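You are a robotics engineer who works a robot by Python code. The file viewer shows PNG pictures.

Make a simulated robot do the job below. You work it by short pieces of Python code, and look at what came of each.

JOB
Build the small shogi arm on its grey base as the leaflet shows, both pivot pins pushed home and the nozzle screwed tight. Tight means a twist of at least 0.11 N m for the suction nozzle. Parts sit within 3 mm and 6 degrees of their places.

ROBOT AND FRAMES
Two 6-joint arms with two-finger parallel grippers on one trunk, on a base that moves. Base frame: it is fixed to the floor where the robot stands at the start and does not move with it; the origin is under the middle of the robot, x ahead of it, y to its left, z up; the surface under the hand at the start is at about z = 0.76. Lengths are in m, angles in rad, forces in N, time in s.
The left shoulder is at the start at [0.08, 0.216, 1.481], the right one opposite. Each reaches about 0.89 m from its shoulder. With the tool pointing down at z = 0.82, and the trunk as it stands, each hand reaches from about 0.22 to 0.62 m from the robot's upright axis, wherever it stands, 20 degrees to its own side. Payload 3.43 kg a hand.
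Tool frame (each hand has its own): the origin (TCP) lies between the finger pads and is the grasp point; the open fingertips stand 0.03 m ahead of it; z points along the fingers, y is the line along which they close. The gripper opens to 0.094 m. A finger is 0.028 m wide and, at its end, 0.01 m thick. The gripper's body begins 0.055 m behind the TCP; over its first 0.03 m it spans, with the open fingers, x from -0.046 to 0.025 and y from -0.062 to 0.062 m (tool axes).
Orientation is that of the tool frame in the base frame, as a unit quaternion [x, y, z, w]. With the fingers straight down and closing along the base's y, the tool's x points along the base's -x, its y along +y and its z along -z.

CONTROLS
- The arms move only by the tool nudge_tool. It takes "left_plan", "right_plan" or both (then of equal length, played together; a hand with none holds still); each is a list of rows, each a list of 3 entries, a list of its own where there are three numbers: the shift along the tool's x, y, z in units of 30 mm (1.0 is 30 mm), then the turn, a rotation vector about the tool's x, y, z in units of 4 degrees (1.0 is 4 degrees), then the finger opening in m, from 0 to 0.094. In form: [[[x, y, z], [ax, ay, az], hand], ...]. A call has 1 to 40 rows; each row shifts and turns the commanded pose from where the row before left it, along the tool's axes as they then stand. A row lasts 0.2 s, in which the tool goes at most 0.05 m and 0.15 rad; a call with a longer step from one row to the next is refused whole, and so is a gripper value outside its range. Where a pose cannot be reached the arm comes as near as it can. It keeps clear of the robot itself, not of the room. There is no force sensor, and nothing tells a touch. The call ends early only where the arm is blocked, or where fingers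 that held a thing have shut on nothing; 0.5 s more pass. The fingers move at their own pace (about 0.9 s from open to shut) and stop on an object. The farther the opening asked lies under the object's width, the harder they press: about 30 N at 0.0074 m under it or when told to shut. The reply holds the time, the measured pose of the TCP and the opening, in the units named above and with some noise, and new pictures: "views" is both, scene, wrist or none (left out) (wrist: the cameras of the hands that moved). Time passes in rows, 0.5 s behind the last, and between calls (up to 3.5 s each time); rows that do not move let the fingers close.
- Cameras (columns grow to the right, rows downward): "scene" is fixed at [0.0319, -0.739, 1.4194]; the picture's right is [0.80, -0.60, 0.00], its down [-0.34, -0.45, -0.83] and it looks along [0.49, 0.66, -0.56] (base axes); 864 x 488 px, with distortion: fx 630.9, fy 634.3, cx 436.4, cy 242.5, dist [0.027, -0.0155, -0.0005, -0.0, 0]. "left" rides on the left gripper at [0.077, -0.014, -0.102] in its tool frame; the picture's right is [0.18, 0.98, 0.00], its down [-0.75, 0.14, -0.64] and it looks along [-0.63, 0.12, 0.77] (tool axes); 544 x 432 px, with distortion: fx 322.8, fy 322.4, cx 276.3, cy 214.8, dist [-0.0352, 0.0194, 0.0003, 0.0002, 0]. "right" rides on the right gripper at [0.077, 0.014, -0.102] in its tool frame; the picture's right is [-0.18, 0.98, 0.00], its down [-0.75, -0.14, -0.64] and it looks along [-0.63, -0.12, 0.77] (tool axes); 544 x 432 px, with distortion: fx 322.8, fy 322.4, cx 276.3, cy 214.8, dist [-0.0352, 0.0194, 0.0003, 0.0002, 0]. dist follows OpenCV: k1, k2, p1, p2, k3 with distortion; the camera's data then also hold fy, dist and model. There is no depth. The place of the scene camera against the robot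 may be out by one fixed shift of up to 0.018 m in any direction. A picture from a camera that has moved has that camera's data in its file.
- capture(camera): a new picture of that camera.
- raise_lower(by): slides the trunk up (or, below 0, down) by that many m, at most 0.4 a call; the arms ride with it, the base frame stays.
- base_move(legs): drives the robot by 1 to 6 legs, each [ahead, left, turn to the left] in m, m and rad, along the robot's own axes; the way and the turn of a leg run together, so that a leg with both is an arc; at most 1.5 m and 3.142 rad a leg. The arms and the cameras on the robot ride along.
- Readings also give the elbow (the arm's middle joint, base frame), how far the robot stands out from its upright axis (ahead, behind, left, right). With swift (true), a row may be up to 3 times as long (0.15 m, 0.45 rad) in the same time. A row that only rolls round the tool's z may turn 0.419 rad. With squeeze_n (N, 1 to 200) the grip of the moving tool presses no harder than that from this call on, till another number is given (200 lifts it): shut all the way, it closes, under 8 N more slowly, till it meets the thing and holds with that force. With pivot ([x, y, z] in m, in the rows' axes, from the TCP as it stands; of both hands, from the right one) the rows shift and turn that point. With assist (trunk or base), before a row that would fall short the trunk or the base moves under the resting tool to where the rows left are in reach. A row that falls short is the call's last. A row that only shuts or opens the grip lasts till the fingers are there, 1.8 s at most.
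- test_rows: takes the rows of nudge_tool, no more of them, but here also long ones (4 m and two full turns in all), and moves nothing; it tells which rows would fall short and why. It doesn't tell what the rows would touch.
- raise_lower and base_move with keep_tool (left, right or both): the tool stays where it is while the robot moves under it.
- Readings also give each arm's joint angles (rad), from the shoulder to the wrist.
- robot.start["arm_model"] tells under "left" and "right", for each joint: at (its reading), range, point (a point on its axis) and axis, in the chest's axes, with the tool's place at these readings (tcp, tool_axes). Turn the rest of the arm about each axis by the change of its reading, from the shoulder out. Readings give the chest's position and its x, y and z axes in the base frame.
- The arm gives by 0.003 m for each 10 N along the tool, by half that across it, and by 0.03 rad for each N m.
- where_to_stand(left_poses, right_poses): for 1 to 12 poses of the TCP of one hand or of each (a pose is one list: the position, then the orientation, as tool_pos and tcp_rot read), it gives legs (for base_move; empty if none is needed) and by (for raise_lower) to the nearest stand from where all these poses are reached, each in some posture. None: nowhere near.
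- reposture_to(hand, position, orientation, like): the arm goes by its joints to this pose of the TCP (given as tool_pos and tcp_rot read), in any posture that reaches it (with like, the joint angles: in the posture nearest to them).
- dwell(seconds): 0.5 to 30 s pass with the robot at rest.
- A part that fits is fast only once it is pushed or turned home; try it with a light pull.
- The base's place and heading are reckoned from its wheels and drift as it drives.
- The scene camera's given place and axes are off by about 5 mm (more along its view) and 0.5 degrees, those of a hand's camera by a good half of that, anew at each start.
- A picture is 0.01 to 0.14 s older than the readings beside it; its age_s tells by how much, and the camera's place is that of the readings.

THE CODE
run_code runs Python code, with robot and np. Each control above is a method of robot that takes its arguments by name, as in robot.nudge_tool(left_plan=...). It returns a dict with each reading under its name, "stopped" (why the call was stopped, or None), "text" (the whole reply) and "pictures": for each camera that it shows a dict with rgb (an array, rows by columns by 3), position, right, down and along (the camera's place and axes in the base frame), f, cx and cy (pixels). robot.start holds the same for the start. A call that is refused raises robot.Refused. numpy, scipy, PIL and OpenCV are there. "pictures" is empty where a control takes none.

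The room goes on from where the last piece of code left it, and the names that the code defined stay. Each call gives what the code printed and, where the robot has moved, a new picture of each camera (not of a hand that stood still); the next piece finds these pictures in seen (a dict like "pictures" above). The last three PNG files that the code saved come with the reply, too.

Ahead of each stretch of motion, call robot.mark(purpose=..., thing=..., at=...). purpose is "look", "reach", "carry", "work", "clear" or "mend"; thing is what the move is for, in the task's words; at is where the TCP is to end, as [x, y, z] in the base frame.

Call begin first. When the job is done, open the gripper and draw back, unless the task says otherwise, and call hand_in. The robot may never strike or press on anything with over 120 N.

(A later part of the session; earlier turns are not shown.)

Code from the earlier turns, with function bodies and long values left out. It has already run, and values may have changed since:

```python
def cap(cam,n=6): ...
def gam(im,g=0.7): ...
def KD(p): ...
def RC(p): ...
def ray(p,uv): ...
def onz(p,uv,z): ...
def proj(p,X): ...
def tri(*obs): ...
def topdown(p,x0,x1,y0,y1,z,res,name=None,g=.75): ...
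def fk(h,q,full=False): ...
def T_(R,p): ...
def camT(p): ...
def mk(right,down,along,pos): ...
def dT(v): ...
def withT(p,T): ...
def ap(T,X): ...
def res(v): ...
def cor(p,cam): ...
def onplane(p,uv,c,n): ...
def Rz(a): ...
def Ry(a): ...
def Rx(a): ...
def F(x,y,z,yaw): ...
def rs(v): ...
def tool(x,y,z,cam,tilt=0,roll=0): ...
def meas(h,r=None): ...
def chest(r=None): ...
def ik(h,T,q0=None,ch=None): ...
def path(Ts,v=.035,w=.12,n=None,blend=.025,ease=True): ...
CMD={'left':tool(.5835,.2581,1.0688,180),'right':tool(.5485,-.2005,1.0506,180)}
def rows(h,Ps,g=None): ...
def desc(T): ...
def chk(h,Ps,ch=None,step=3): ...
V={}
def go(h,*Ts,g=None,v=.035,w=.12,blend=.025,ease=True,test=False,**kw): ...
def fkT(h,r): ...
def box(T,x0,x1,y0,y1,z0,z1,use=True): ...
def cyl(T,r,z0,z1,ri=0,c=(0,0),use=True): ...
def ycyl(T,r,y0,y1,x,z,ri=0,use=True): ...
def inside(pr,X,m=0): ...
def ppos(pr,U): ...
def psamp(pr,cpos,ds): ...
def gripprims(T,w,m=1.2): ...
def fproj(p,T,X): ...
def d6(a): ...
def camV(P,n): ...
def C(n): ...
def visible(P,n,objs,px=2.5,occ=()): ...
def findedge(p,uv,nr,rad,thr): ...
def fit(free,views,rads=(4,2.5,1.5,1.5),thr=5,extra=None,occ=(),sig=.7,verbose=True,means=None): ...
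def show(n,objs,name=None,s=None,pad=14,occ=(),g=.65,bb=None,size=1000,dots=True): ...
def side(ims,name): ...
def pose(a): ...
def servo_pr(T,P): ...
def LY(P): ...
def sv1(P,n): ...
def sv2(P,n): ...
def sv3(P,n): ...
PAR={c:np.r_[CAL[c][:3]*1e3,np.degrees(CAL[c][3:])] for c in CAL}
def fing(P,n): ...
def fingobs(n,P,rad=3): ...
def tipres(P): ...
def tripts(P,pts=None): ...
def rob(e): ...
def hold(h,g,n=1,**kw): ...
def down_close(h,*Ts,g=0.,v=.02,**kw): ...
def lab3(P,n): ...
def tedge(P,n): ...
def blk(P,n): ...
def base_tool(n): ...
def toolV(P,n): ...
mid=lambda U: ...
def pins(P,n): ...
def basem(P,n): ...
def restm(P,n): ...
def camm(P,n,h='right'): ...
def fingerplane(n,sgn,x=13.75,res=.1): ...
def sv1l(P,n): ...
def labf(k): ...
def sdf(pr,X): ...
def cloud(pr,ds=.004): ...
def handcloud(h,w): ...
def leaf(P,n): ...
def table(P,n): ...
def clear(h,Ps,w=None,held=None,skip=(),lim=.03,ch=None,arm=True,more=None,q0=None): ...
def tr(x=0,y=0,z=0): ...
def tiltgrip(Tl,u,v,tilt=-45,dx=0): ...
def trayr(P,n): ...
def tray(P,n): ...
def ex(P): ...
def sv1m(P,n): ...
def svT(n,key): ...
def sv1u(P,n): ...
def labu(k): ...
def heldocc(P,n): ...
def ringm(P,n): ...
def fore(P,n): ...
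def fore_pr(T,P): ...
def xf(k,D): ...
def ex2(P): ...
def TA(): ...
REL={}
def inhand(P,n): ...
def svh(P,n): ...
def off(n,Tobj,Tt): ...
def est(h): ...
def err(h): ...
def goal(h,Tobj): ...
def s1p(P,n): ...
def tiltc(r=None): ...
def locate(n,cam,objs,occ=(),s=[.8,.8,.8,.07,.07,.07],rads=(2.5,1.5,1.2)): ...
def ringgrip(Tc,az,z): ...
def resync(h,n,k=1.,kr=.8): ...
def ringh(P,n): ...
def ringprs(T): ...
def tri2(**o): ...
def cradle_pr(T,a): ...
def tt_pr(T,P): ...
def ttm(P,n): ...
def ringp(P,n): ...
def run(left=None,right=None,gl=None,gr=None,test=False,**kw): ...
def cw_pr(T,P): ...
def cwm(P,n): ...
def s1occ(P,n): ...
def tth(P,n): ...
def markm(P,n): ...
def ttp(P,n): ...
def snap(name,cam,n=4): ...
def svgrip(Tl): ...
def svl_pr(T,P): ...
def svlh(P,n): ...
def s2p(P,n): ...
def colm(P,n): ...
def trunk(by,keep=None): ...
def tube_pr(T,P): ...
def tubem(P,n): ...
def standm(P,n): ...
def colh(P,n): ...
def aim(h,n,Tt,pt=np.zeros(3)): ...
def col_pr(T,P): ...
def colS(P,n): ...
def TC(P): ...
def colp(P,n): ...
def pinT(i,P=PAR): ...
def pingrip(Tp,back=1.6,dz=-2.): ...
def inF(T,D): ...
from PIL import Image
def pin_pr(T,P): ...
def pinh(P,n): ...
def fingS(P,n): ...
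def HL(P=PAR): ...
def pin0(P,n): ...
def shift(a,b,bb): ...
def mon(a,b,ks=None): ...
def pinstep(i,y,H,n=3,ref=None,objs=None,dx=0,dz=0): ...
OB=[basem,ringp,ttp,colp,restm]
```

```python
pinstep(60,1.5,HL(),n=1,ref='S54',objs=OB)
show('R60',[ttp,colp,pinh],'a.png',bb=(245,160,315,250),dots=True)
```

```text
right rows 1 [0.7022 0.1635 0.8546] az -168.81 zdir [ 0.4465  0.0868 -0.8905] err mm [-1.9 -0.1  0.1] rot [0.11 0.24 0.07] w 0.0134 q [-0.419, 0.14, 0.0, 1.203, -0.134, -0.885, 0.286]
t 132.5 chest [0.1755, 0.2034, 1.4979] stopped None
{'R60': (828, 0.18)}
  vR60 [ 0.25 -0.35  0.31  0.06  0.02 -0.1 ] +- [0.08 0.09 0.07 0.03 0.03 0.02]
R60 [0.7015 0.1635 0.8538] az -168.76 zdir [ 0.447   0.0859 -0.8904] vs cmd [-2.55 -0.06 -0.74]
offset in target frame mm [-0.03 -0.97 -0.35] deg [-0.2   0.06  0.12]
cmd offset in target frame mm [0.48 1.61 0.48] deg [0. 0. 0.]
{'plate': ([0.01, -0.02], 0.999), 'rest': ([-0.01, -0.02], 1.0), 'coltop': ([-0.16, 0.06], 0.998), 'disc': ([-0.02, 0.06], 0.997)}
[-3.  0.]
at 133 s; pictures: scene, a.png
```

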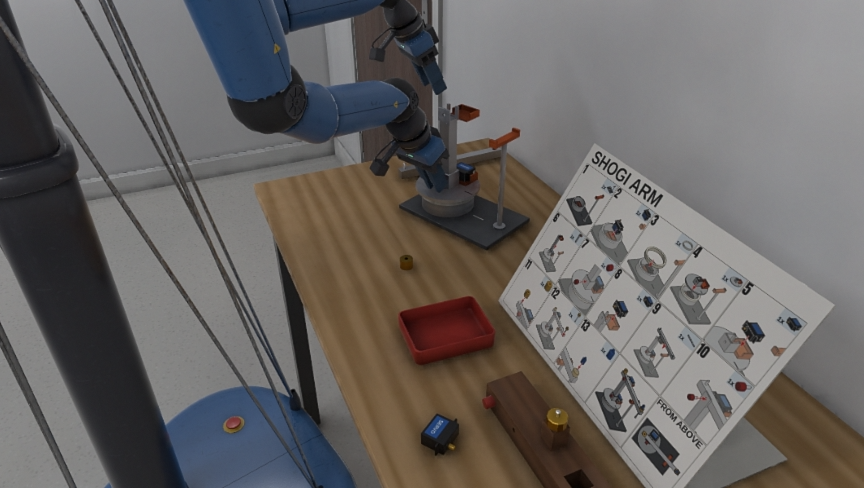

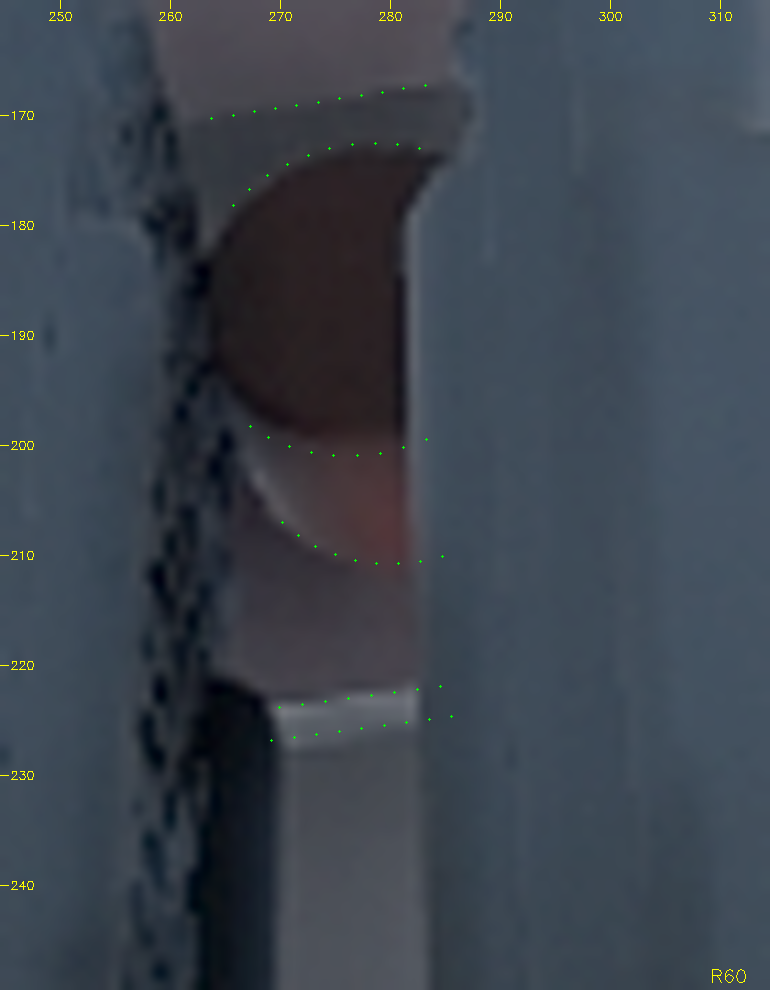

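```python
pinstep(61,2.5,HL(),n=2,ref='S54',objs=OB)
show('R61',[ttp,colp,pinh],'a.png',bb=(245,160,315,250),dots=True)
```

```text
right rows 2 [0.7019 0.1631 0.854 ] az -168.84 zdir [ 0.4467  0.0849 -0.8906] err mm [-4.6 -1.  -0.5] rot [-0.    0.23  0.04] w 0.0134 q [-0.417, 0.145, 0.0, 1.196, -0.134, -0.885, 0.284]
t 133.1 chest [0.1745, 0.2029, 1.4969] stopped None
{'R61': (827, 0.16)}
  vR61 [ 0.13  0.19 -0.01 -0.01  0.04 -0.09] +- [0.08 0.09 0.07 0.03 0.03 0.02]
R61 [0.7019 0.1635 0.8537] az -168.75 zdir [ 0.4452  0.0848 -0.8914] vs cmd [-4.65 -0.59 -0.88]
offset in target frame mm [ 0.11 -0.67 -0.56] deg [-0.33  0.01  0.12]
cmd offset in target frame mm [0.48 4.11 0.48] deg [0. 0. 0.]
{'plate': ([0.03, -0.03], 0.998), 'rest': ([-0.01, -0.02], 1.0), 'coltop': ([-0.19, 0.05], 0.998), 'disc': ([-0.03, 0.04], 0.997)}
[-13.  -2.]
at 133 s; pictures: scene, a.png
```

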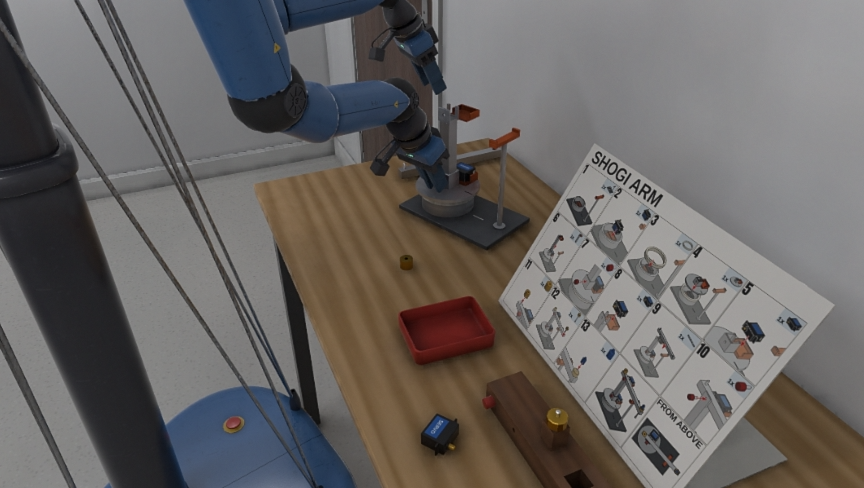

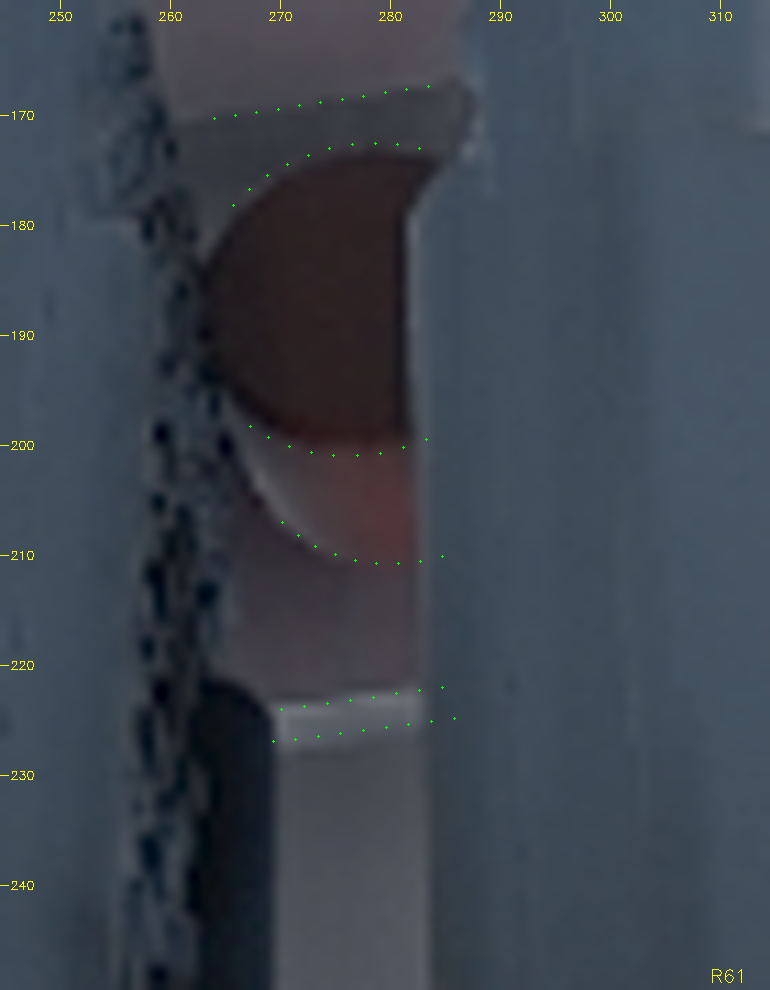

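```python
pinstep(62,-6.8,HL(),n=3,ref='S54',objs=OB)
show('R62',[ttp,colp,pinh],'a.png',bb=(245,160,315,250),dots=True)
```

```text
right rows 3 [0.7015 0.1641 0.854 ] az -168.92 zdir [ 0.454   0.0871 -0.8868] err mm [ 1.6  1.3 -0.5] rot [ 0.18 -0.22 -0.04] w 0.0134 q [-0.421, 0.133, 0.0, 1.211, -0.14, -0.878, 0.291]
t 134.1 chest [0.176, 0.2038, 1.498] stopped None
{'R62': (831, 0.17)}
  vR62 [ 0.34 -0.53  0.32  0.01  0.11 -0.03] +- [0.08 0.1  0.07 0.03 0.03 0.02]
R62 [0.7008 0.1636 0.8535] az -168.80 zdir [ 0.4529  0.0873 -0.8873] vs cmd [ 0.98  0.84 -1.05]
offset in target frame mm [-0.22 -1.5  -0.47] deg [0.19 0.1  0.08]
cmd offset in target frame mm [ 0.48 -2.69  0.48] deg [0. 0. 0.]
{'plate': ([-0.0, -0.01], 0.999), 'rest': ([-0.01, -0.01], 1.0), 'coltop': ([-0.23, 0.03], 0.998), 'disc': ([-0.05, 0.07], 0.993)}
[2. 0.]
at 134 s; pictures: scene, a.png
```

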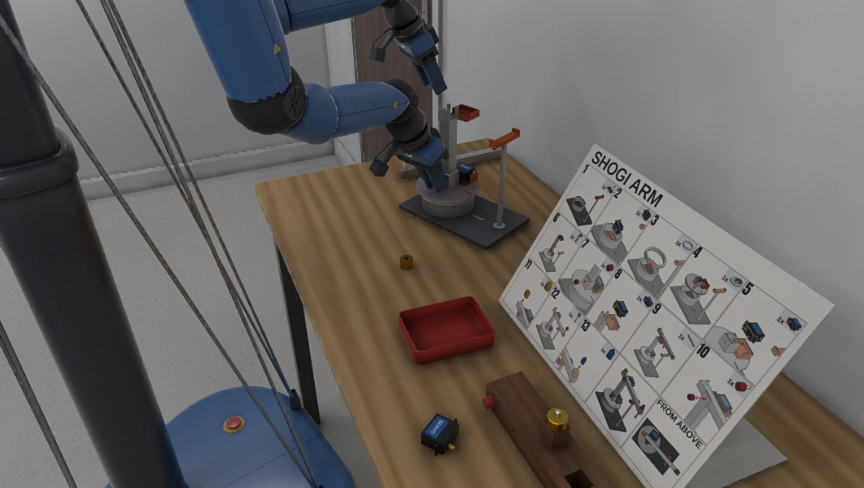

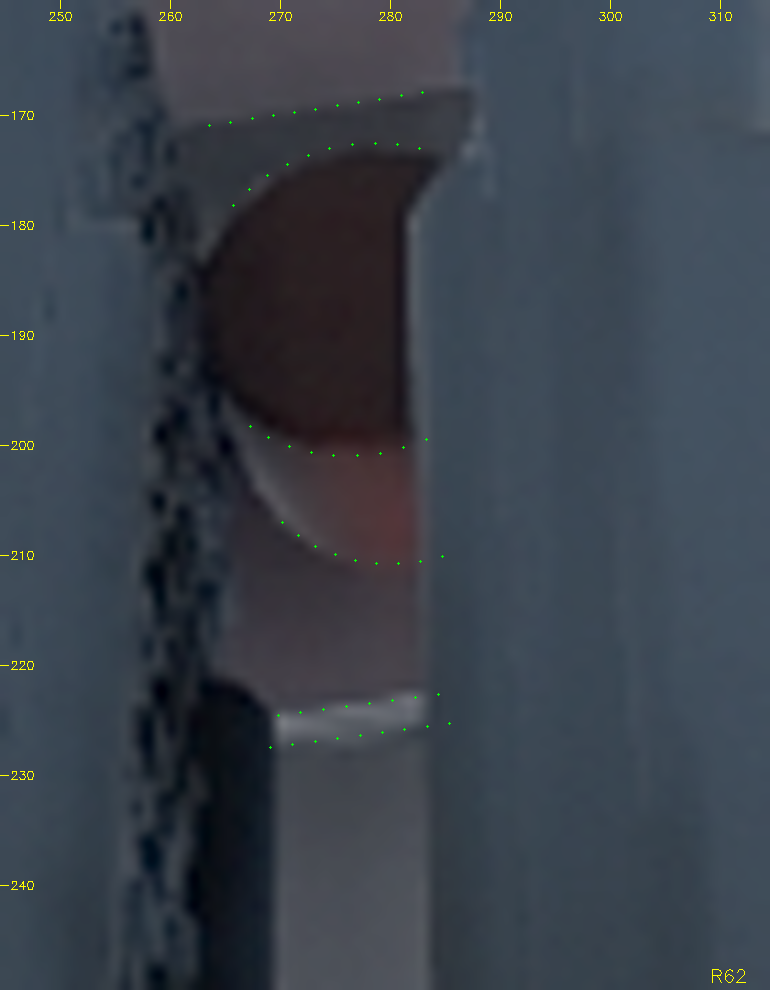

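```python
pinstep(63,-1.5,HL(),n=1,ref='S54',objs=OB)
show('R63',[ttp,colp,pinh],'a.png',bb=(245,160,315,250),dots=True)
```

```text
right rows 1 [0.6996 0.1628 0.8547] az -168.92 zdir [ 0.454   0.0871 -0.8868] err mm [1.2 0.3 0.2] rot [ 0.18 -0.22 -0.04] w 0.0134 q [-0.421, 0.127, 0.0, 1.216, -0.14, -0.878, 0.293]
t 134.7 chest [0.1757, 0.2038, 1.498] stopped None
{'R63': (820, 0.19)}
  vR63 [-0.32  0.13  0.6   0.02  0.07 -0.06] +- [0.08 0.1  0.07 0.03 0.03 0.02]
R63 [0.6991 0.1633 0.8535] az -168.79 zdir [ 0.4529  0.0872 -0.8873] vs cmd [ 0.7   0.79 -1.07]
offset in target frame mm [-0.22 -3.29 -0.5 ] deg [0.19 0.09 0.09]
cmd offset in target frame mm [ 0.48 -4.19  0.48] deg [0. 0. 0.]
{'plate': ([-0.01, -0.0], 0.999), 'rest': ([-0.01, -0.01], 1.0), 'coltop': ([-0.2, 0.06], 0.999), 'disc': ([-0.07, 0.05], 0.997)}
[2. 0.]
at 135 s; pictures: scene, a.png
```

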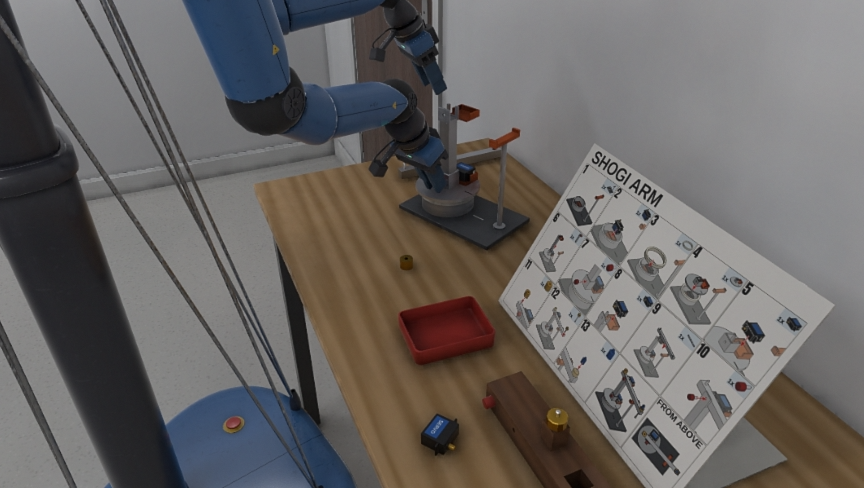

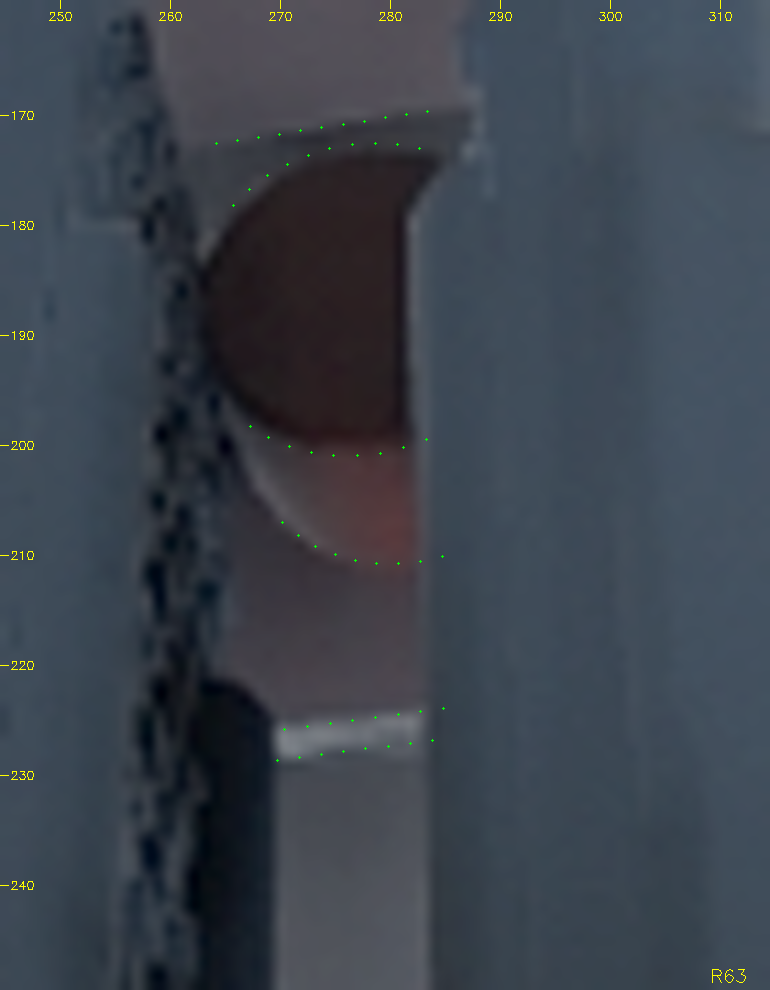

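```python
H=HL();ya=lambda y:tr(*(H[:3,1]*y))
C0=CMD['right'].copy()   # cmd y=-4.19
robot.mark(purpose='work',thing='lower pivot pin',at=goal('right',HL())[:3,3].tolist())
Ps=[ya(y+4.19)@C0 for y in (-9,-15,-18,-18,-15,-11,-7,-4,-2,0,2)]
r=run(right=Ps)
pinstep(64,5,HL(),n=3,ref='S54',objs=OB)
show('R64',[ttp,colp,pinh],'a.png',bb=(245,160,315,250),dots=True)
```

```text
right rows 11 [0.7019 0.1638 0.8542] az -168.94 zdir [ 0.449   0.0847 -0.8895] err mm [-2.6  0.1 -0.3] rot [ 0.04  0.1  -0.06] w 0.0134 q [-0.417, 0.141, 0.0, 1.199, -0.134, -0.883, 0.286]
t 137.2 chest [0.1751, 0.2032, 1.498] stopped None
right rows 3 [0.7022 0.1639 0.8545] az -168.95 zdir [ 0.4396  0.0837 -0.8943] err mm [-7.2 -0.7 -0. ] rot [-0.02  0.71 -0.07] w 0.0134 q [-0.415, 0.15, 0.0, 1.189, -0.133, -0.892, 0.283]
t 137.9 chest [0.1735, 0.2022, 1.4979] stopped None
{'R64': (821, 0.17)}
  vR64 [-0.12  0.39  0.2  -0.02  0.03 -0.1 ] +- [0.08 0.09 0.07 0.03 0.03 0.02]
R64 [0.7021 0.1636 0.8538] az -168.78 zdir [ 0.4396  0.0832 -0.8943] vs cmd [-7.25 -1.   -0.73]
offset in target frame mm [ 0.03 -0.54 -0.59] deg [-0.7  -0.01  0.1 ]
cmd offset in target frame mm [0.48 7.   0.48] deg [0. 0. 0.]
{'plate': ([0.03, -0.02], 0.998), 'rest': ([-0.02, -0.01], 1.0), 'coltop': ([-0.05, -0.02], 0.999), 'disc': ([-0.03, 0.04], 0.996)}
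[-19.  -1.]
at 138 s; pictures: scene, right, a.png
```

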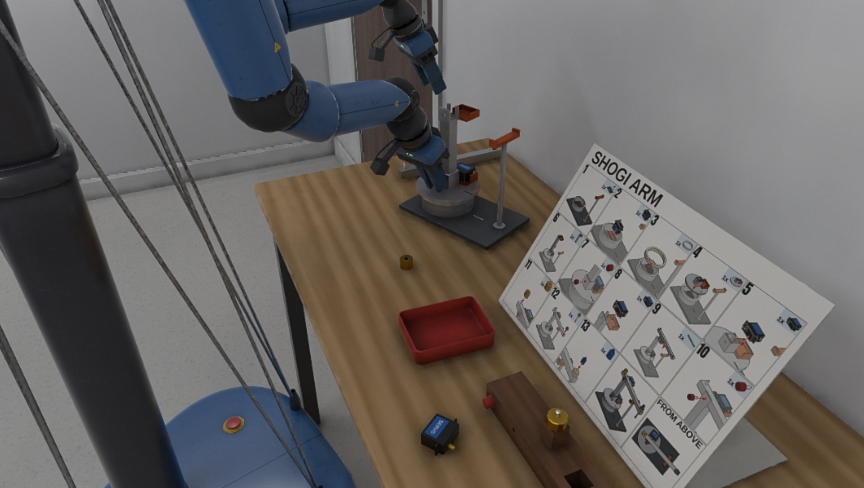

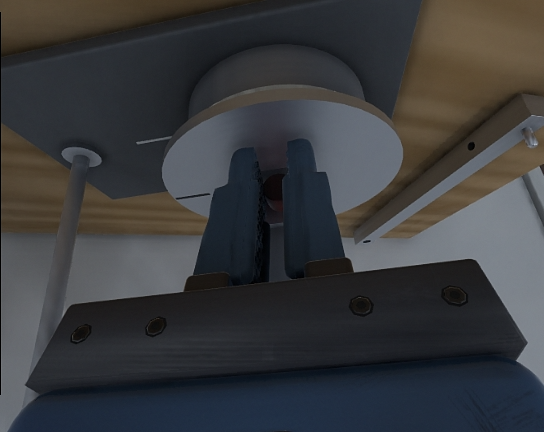

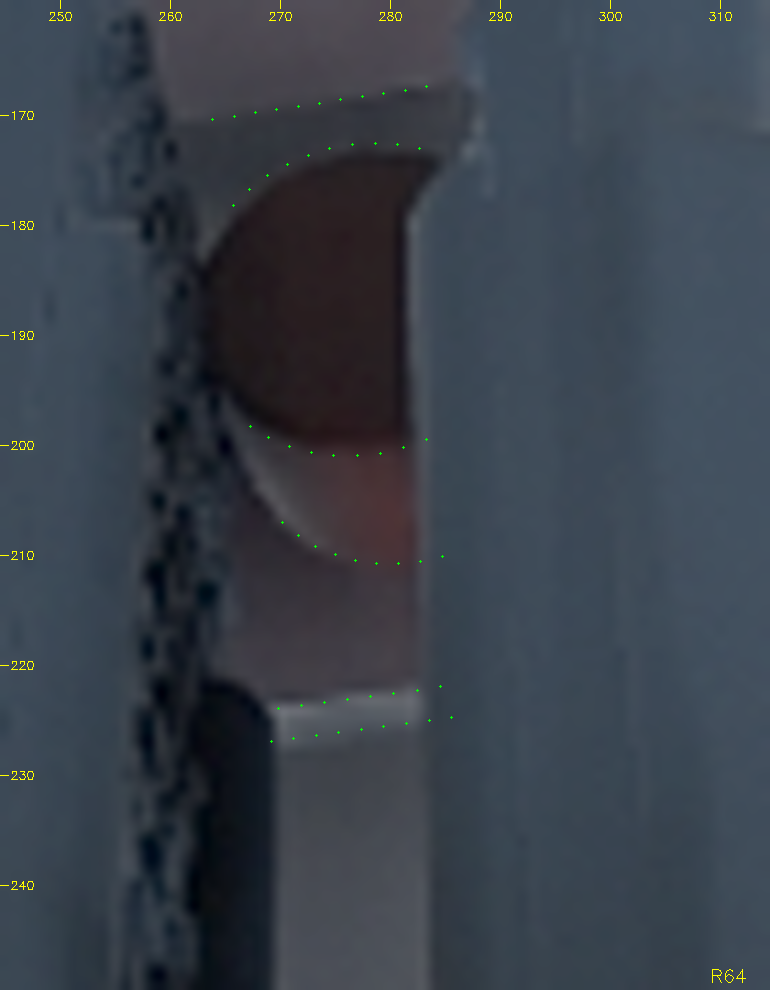

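```python
def ttq(P,n): return tt_pr(pose(P['ttp'])@d6(P['q']),P)
def ringq(P,n):
    a=P['rgd'];return [cyl(pose(P['ringp'])@d6(P['q2']),a[0],0,a[2],ri=a[1])]
for n in ['R53','R54','R56','R58','R60','R61','R62','R63','R64']:
    PAR['q']=np.zeros(6);PAR['q2']=np.zeros(6);sv=PAR['v'+n].copy()
    fit({'v'+n:[.8,.8,.8,.07,.07,.07],'q':[1,1,.01,.01,.01,1],'q2':[1,1,.01,.01,.01,.01]},{n:[basem,restm,ringq,ttq,fore]},occ=[pinh,colp,fing],rads=(1.5,1.2),verbose=False)
    print(n,PAR['q'].round(2),PAR['q2'][:2].round(2));PAR['v'+n]=sv
def dimg(a,b,k=4): return np.clip(128+k*(V[a]['rgb'].astype(float)/V[a]['rgb'].mean()-V[b]['rgb'].astype(float)/V[b]['rgb'].mean())*V[a]['rgb'].mean(),0,255).astype(np.uint8)
Image.fromarray(dimg('S58','S64')[90:260,380:550]).resize((1020,1020),Image.BICUBIC).save('a.png')
Image.fromarray(dimg('S54','S56')[90:260,380:550]).resize((1020,1020),Image.BICUBIC).save('b.png')
```

```text
R53 [-0.17  0.14  0.   -0.   -0.    0.09] [-0.25  0.17]
R54 [-0.27  0.07  0.   -0.   -0.    0.18] [-0.33  0.23]
R56 [-0.24 -0.05  0.   -0.   -0.   -0.03] [-0.41  0.14]
R58 [-0.2  -0.12  0.   -0.   -0.    0.08] [-0.48  0.07]
R60 [-0.23 -0.14  0.   -0.   -0.    0.08] [-0.49  0.09]
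R61 [-0.21 -0.12  0.   -0.   -0.    0.06] [-0.51  0.14]
R62 [-0.23 -0.18 -0.   -0.   -0.    0.15] [-0.52  0.08]
R63 [-0.2  -0.13 -0.   -0.   -0.    0.07] [-0.52  0.15]
R64 [-0.25 -0.11  0.   -0.   -0.    0.09] [-0.49  0.18]
at 138 s; pictures: a.png, b.png
```

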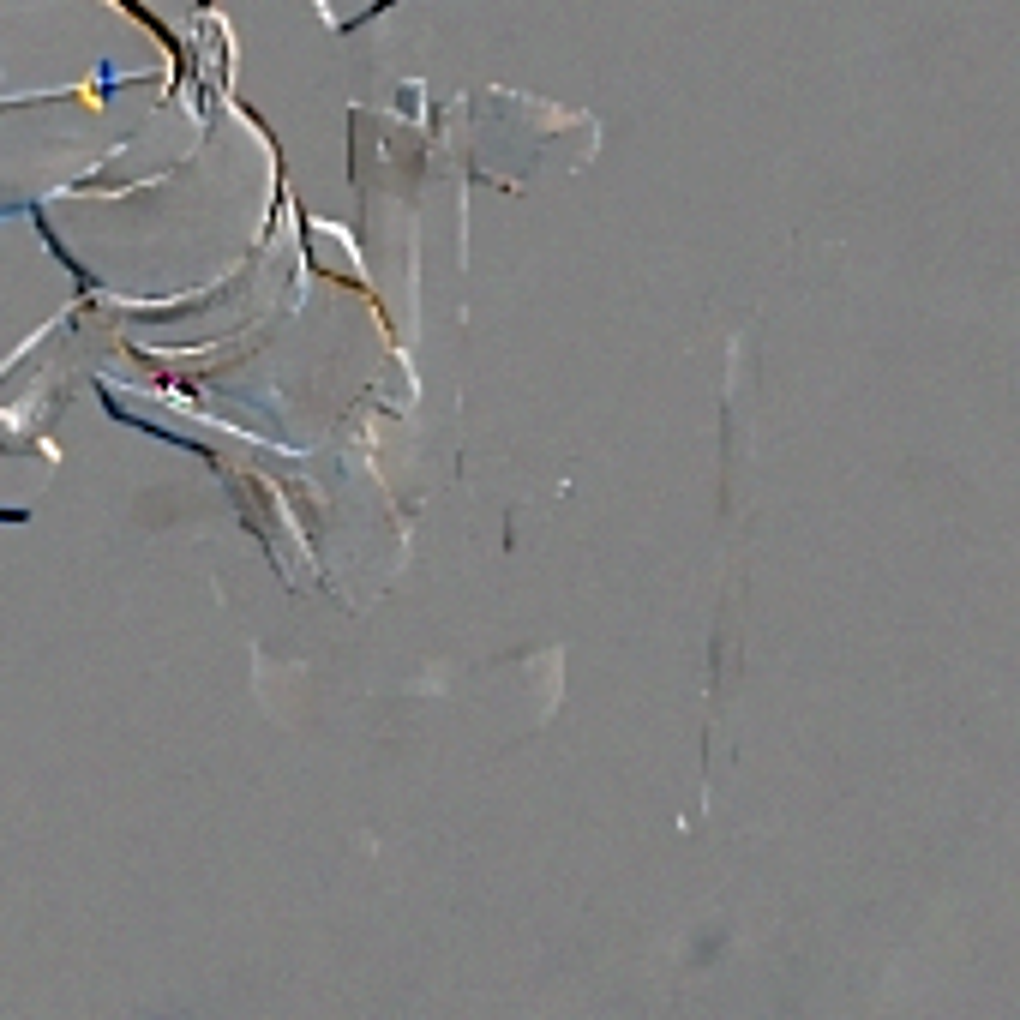

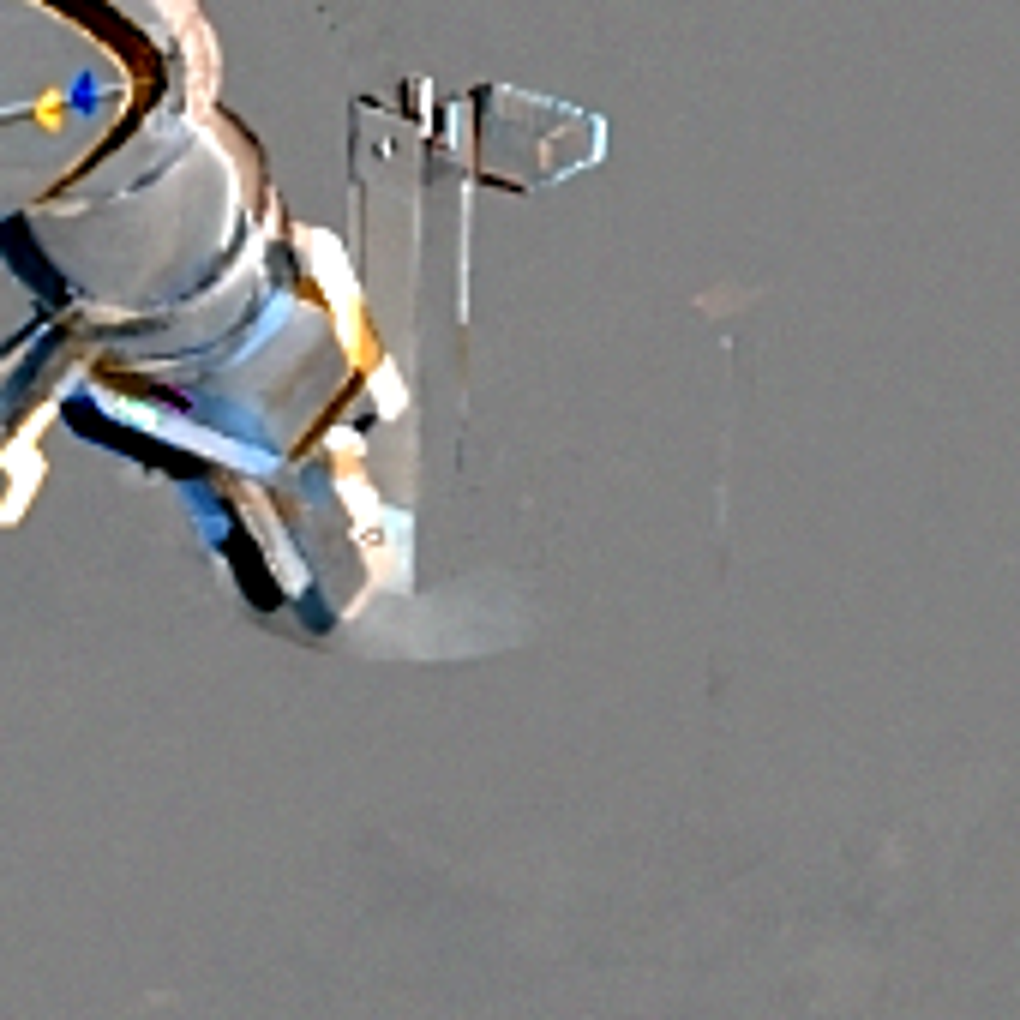

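```python
C1=CMD['right'].copy()
T1=ya(4)@inF(H,d6(np.array([0,0,0,.7,0,0.])))@C1
r=run(right=path([C1,T1],n=2,ease=False))
def pinlook(i,H,ref,objs):
    locate('R%d'%i,'right',objs,occ=[pinh],rads=(3,2,1.5,1.2))
    off(0,inhand(PAR,'R%d'%i),H);print('cmd',end=' ');off(0,CMD['right']@REL['right']@d6(PAR['h']),H)
    snap('S%d'%i,'scene',10);V['S%d'%i]['via']='R%d'%i;mon(ref,'S%d'%i);print(tiltc())
pinlook(65,H,'S54',OB)
show('R65',[ttp,colp,pinh],'a.png',bb=(245,160,315,250),dots=True)
```

```text
right rows 2 [0.7043 0.1633 0.854 ] az -168.86 zdir [ 0.4435  0.0826 -0.8925] err mm [-8.8 -2.1 -0.3] rot [-0.27  1.13  0.02] w 0.0135 q [-0.417, 0.157, 0.0, 1.176, -0.138, -0.883, 0.288]
t 138.8 chest [0.1726, 0.2027, 1.4982] stopped None
{'R65': (803, 0.18)}
  vR65 [ 0.03  0.24  0.29  0.07  0.04 -0.12] +- [0.08 0.09 0.07 0.03 0.03 0.02]
R65 [0.7038 0.164  0.8535] az -168.79 zdir [ 0.4438  0.0808 -0.8925] vs cmd [-9.23 -1.38 -0.82]
offset in target frame mm [ 0.09  1.3  -0.82] deg [-0.47 -0.2   0.08]
cmd offset in target frame mm [ 0.48 10.99  0.57] deg [ 0.7 -0.   0. ]
{'plate': ([0.0, -0.02], 0.998), 'rest': ([0.01, -0.01], 1.0), 'coltop': ([-0.02, -0.02], 0.999), 'disc': ([-0.05, 0.03], 0.992)}
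[-25.  -4.]
at 139 s; pictures: scene, a.png
```

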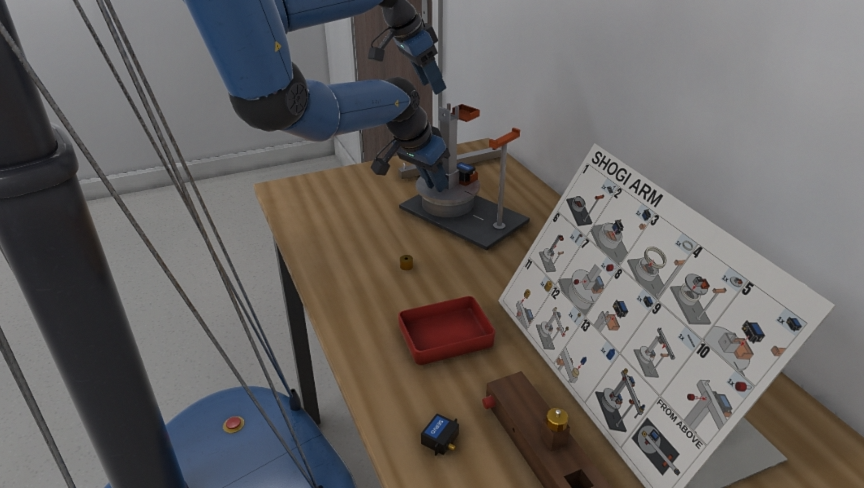

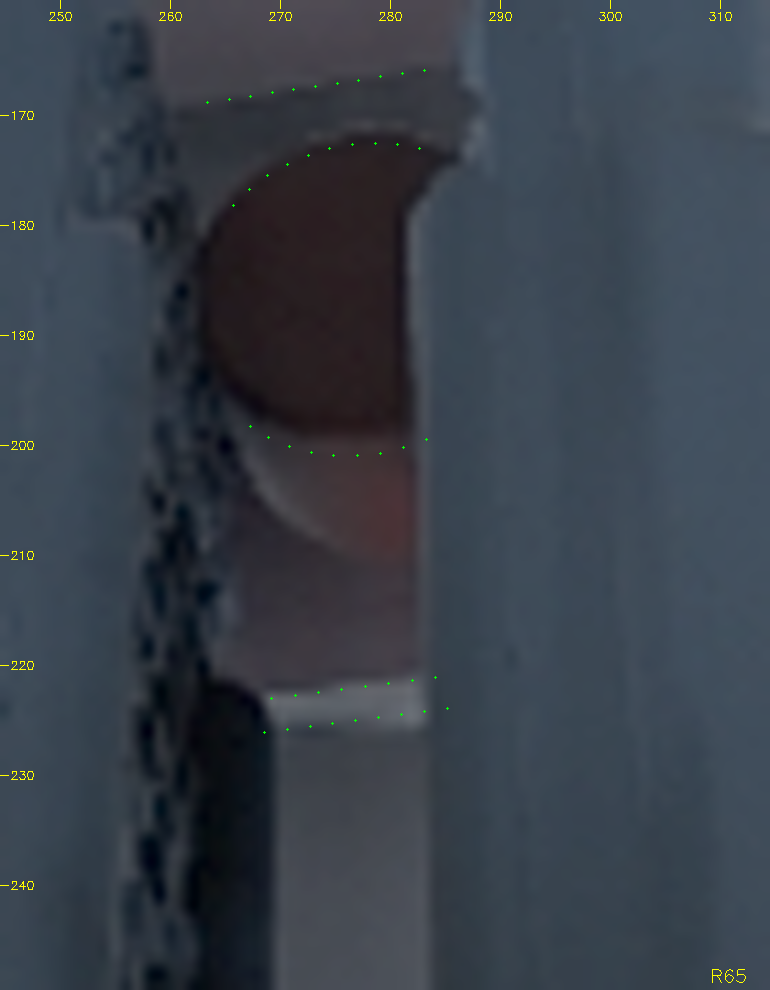

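```python
T1=ya(-7-1.4)@tr(0,0,.2)@C1
r=run(right=path([CMD['right'],T1],n=5,ease=True))
pinlook(66,H,'S54',OB)
show('R66',[ttp,colp,pinh],'a.png',bb=(245,160,315,250),dots=True)
```

```text
right rows 5 [0.7022 0.1636 0.8549] az -168.84 zdir [ 0.4523  0.0854 -0.8878] err mm [1.1 0.6 0.2] rot [ 0.03 -0.13  0.04] w 0.0135 q [-0.421, 0.138, 0.0, 1.206, -0.141, -0.885, 0.293]
t 140.1 chest [0.1781, 0.2024, 1.4982] stopped None
{'R66': (799, 0.18)}
  vR66 [ 0.31  0.23  0.25  0.02  0.08 -0.08] +- [0.08 0.09 0.07 0.03 0.03 0.02]
R66 [0.7023 0.1639 0.854 ] az -168.81 zdir [ 0.4491  0.0833 -0.8896] vs cmd [ 1.2   0.9  -0.77]
offset in target frame mm [-0.17 -0.09 -0.13] deg [-0.1  -0.1   0.07]
cmd offset in target frame mm [ 0.48 -1.4   0.68] deg [0. 0. 0.]
{'plate': ([0.01, -0.03], 0.999), 'rest': ([0.02, -0.02], 1.0), 'coltop': ([-0.26, 0.01], 0.997), 'disc': ([0.0, 0.08], 0.997)}
[3. 0.]
at 140 s; pictures: scene, a.png
```

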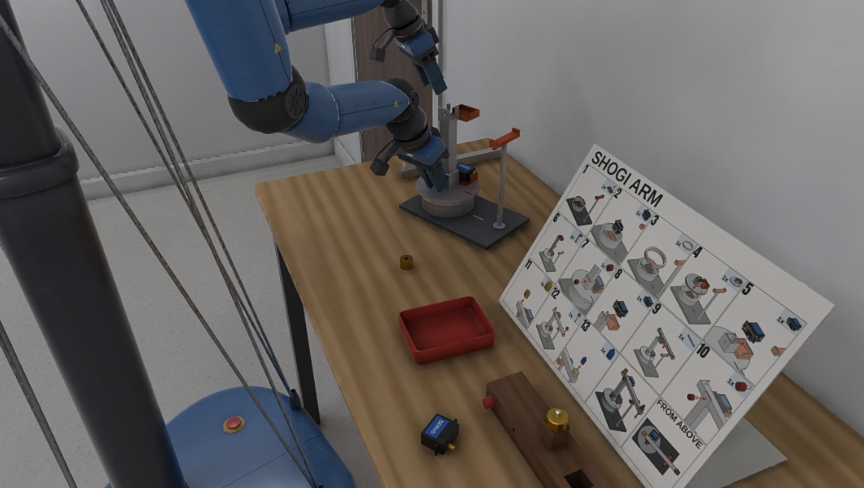

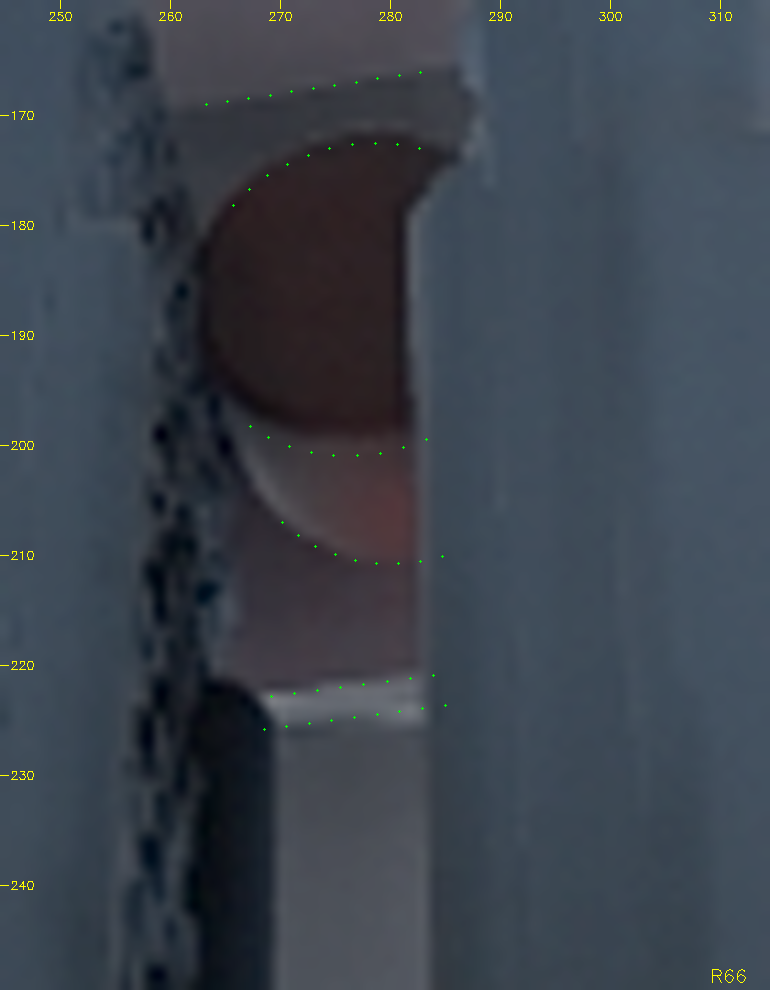

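```python
pinstep(67,-1.2,HL(),n=1,ref='S54',objs=OB)
show('R67',[ttp,colp,pinh],'a.png',bb=(245,160,315,250),dots=True)
for n in range(53,68):
    st=V['R%d'%n]['st'];print(n,tiltc(st),st['right_joint angles'],st['right_width'])
```

```text
right rows 1 [0.701  0.1639 0.8541] az -168.84 zdir [ 0.4523  0.0854 -0.8878] err mm [ 1.1  1.1 -0.6] rot [ 0.03 -0.13  0.04] w 0.0135 q [-0.421, 0.134, 0.0, 1.21, -0.141, -0.883, 0.293]
t 140.5 chest [0.178, 0.2025, 1.4982] stopped None
{'R67': (828, 0.17)}
  vR67 [ 0.11  0.03  0.15  0.03  0.09 -0.1 ] +- [0.08 0.1  0.07 0.03 0.03 0.02]
R67 [0.701  0.1637 0.8537] az -168.81 zdir [ 0.45    0.0838 -0.8891] vs cmd [ 1.05  0.87 -1.09]
offset in target frame mm [-0.18 -1.42 -0.43] deg [-0.04 -0.08  0.07]
cmd offset in target frame mm [ 0.48 -2.6   0.68] deg [0. 0. 0.]
{'plate': ([0.01, -0.0], 0.999), 'rest': ([0.02, -0.02], 1.0), 'coltop': ([-0.25, 0.01], 0.999), 'disc': ([0.01, 0.09], 0.997)}
[4. 0.]
53 [7. 0.] [-0.436, 0.061, 0.0, 1.309, -0.145, -0.908, 0.305] 0.0134
54 [ 0. -1.] [-0.429, 0.084, 0.0, 1.272, -0.143, -0.894, 0.3] 0.0134
55 [4. 1.] [-0.424, 0.108, 0.0, 1.244, -0.14, -0.89, 0.295] 0.0134
56 [4. 1.] [-0.422, 0.122, 0.0, 1.223, -0.138, -0.883, 0.293] 0.0134
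57 [4. 0.] [-0.421, 0.129, 0.0, 1.215, -0.138, -0.881, 0.291] 0.0134
58 [1. 0.] [-0.419, 0.134, 0.0, 1.208, -0.138, -0.878, 0.291] 0.0134
59 [1. 0.] [-0.419, 0.136, 0.0, 1.206, -0.136, -0.883, 0.29] 0.0134
60 [-3.  0.] [-0.419, 0.14, 0.0, 1.203, -0.134, -0.885, 0.286] 0.0134
61 [-13.  -2.] [-0.417, 0.145, 0.0, 1.196, -0.134, -0.885, 0.284] 0.0134
62 [2. 0.] [-0.421, 0.133, 0.0, 1.211, -0.14, -0.878, 0.291] 0.0134
63 [2. 0.] [-0.421, 0.127, 0.0, 1.216, -0.14, -0.878, 0.293] 0.0134
64 [-19.  -1.] [-0.415, 0.15, 0.0, 1.189, -0.133, -0.892, 0.283] 0.0134
65 [-25.  -4.] [-0.417, 0.157, 0.0, 1.176, -0.138, -0.883, 0.288] 0.0135
66 [3. 0.] [-0.421, 0.138, 0.0, 1.206, -0.141, -0.885, 0.293] 0.0135
67 [4. 0.] [-0.421, 0.134, 0.0, 1.21, -0.141, -0.883, 0.293] 0.0135
at 141 s; pictures: scene, a.png
```

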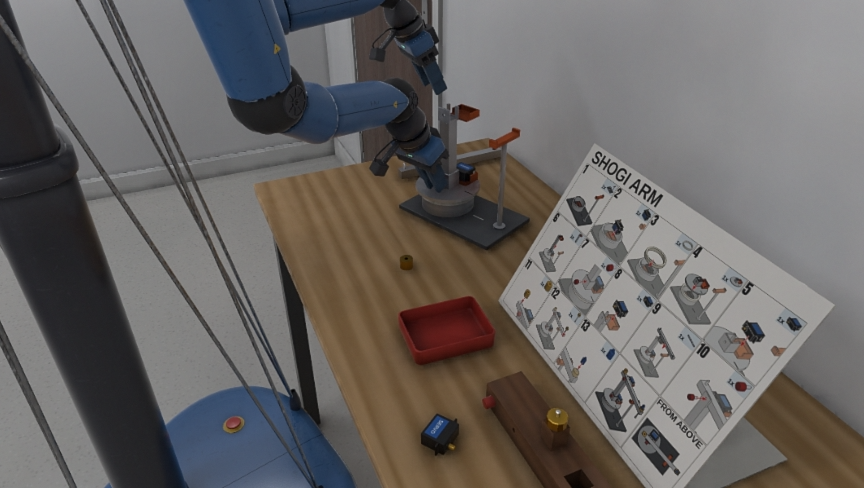

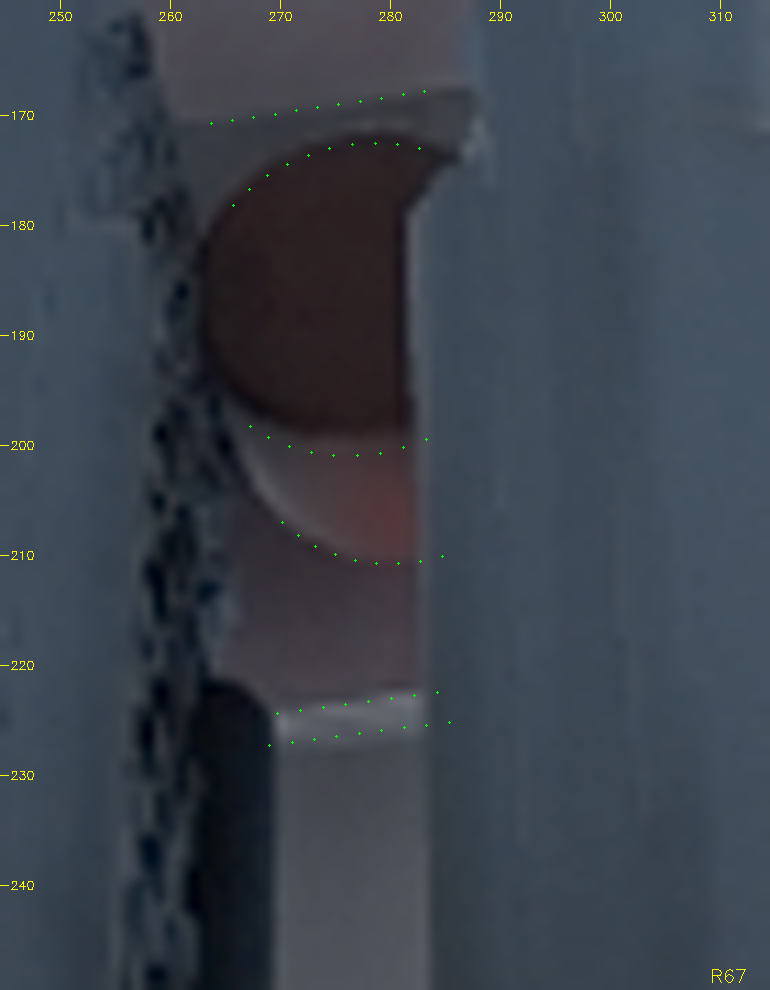

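```python
for n in V:
    p=V[n]
    if p['cam']=='scene': continue
    i=int(n[1:])
    if i<15 or i>50: continue
    h=p['cam'];T=toolV(PAR,n);c=p['cmd'][h]
    print(n,'t',p['st']['t'],'cmd',(c[:3,3]*1e3).round(1),'act-cmd',((T[:3,3]-c[:3,3])*1e3).round(1),'w',p['st'][h+'_width'],'tilt',tiltc(p['st']))
import linecache
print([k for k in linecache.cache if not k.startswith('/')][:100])
```

```text
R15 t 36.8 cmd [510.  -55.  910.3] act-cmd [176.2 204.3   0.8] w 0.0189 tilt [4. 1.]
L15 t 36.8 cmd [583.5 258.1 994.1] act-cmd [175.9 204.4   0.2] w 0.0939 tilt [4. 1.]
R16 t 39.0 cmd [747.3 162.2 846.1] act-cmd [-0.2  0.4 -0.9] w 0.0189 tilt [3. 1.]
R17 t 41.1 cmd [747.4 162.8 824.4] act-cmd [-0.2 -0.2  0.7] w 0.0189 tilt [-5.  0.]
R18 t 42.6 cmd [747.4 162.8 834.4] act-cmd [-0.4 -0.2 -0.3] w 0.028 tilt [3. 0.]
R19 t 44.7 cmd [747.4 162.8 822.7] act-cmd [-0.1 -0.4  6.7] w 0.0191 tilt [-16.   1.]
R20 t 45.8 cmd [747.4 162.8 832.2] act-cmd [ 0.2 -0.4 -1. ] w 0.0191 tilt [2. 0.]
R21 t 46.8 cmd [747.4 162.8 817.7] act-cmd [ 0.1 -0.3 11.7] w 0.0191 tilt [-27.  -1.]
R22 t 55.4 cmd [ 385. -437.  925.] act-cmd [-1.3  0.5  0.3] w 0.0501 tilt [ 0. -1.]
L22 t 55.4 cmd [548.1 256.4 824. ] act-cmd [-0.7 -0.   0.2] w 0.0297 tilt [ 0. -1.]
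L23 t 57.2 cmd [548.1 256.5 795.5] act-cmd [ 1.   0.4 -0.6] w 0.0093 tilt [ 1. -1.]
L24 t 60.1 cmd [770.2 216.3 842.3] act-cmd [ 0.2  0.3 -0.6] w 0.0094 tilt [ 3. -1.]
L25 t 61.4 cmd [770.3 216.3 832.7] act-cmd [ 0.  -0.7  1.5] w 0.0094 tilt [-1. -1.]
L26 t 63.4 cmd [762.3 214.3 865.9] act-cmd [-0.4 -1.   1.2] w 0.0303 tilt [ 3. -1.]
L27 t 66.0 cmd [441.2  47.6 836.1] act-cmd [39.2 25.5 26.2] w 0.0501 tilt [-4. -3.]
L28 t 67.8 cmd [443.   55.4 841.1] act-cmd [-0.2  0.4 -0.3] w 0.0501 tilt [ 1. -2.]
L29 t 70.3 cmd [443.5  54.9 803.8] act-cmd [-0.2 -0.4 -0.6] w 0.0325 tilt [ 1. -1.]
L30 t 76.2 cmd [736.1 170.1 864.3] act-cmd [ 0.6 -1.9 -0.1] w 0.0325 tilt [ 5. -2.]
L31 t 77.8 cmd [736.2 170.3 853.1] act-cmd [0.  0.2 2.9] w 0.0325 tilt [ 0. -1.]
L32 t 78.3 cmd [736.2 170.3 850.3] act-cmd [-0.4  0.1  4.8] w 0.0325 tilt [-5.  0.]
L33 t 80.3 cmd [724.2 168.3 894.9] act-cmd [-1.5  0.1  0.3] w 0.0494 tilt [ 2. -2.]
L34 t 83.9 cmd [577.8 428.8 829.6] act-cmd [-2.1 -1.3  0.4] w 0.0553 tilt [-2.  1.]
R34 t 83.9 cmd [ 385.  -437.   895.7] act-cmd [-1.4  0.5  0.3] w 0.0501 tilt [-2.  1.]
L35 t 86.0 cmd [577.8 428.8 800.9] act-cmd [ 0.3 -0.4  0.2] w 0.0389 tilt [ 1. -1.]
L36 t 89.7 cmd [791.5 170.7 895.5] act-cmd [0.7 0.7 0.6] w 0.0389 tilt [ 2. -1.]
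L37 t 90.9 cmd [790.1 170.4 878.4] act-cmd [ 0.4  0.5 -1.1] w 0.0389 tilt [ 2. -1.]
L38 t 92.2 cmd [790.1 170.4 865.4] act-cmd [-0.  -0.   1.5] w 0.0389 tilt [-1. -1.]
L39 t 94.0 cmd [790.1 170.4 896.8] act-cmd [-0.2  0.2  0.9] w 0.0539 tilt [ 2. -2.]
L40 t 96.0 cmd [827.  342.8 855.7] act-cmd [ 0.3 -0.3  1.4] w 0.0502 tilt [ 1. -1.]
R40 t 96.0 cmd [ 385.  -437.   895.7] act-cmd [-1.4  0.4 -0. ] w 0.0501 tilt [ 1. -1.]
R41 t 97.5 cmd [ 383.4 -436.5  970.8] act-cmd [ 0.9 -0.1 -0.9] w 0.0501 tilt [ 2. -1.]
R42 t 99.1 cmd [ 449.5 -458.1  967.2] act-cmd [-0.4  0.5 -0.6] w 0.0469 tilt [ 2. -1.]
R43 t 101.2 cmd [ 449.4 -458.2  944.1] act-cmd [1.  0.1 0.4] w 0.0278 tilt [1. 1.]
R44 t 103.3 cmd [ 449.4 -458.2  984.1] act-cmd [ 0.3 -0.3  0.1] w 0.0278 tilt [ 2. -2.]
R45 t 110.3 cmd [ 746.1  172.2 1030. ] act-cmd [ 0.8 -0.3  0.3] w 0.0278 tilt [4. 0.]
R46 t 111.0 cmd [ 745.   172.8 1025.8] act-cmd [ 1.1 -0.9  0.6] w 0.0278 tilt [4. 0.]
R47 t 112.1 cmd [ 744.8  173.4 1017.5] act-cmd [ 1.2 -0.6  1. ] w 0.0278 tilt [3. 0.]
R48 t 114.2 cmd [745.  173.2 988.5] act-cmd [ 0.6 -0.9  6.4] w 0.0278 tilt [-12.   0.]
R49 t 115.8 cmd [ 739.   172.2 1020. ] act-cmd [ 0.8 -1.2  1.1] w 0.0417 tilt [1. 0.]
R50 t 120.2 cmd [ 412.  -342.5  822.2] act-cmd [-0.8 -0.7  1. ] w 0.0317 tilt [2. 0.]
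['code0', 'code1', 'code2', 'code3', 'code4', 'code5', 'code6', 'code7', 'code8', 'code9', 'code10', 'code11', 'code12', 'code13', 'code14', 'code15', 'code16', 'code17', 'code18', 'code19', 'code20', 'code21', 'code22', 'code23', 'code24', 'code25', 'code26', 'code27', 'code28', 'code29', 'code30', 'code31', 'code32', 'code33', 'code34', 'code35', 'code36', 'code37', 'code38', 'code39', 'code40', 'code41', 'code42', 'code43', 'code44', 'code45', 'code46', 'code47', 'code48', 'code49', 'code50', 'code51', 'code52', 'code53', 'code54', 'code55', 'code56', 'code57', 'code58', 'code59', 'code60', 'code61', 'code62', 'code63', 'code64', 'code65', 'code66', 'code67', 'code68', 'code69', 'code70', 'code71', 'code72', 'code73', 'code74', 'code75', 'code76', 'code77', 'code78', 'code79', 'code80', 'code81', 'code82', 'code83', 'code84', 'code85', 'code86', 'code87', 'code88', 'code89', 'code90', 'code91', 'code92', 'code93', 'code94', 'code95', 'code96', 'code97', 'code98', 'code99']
at 141 s; pictures: none, as the robot has not moved
```

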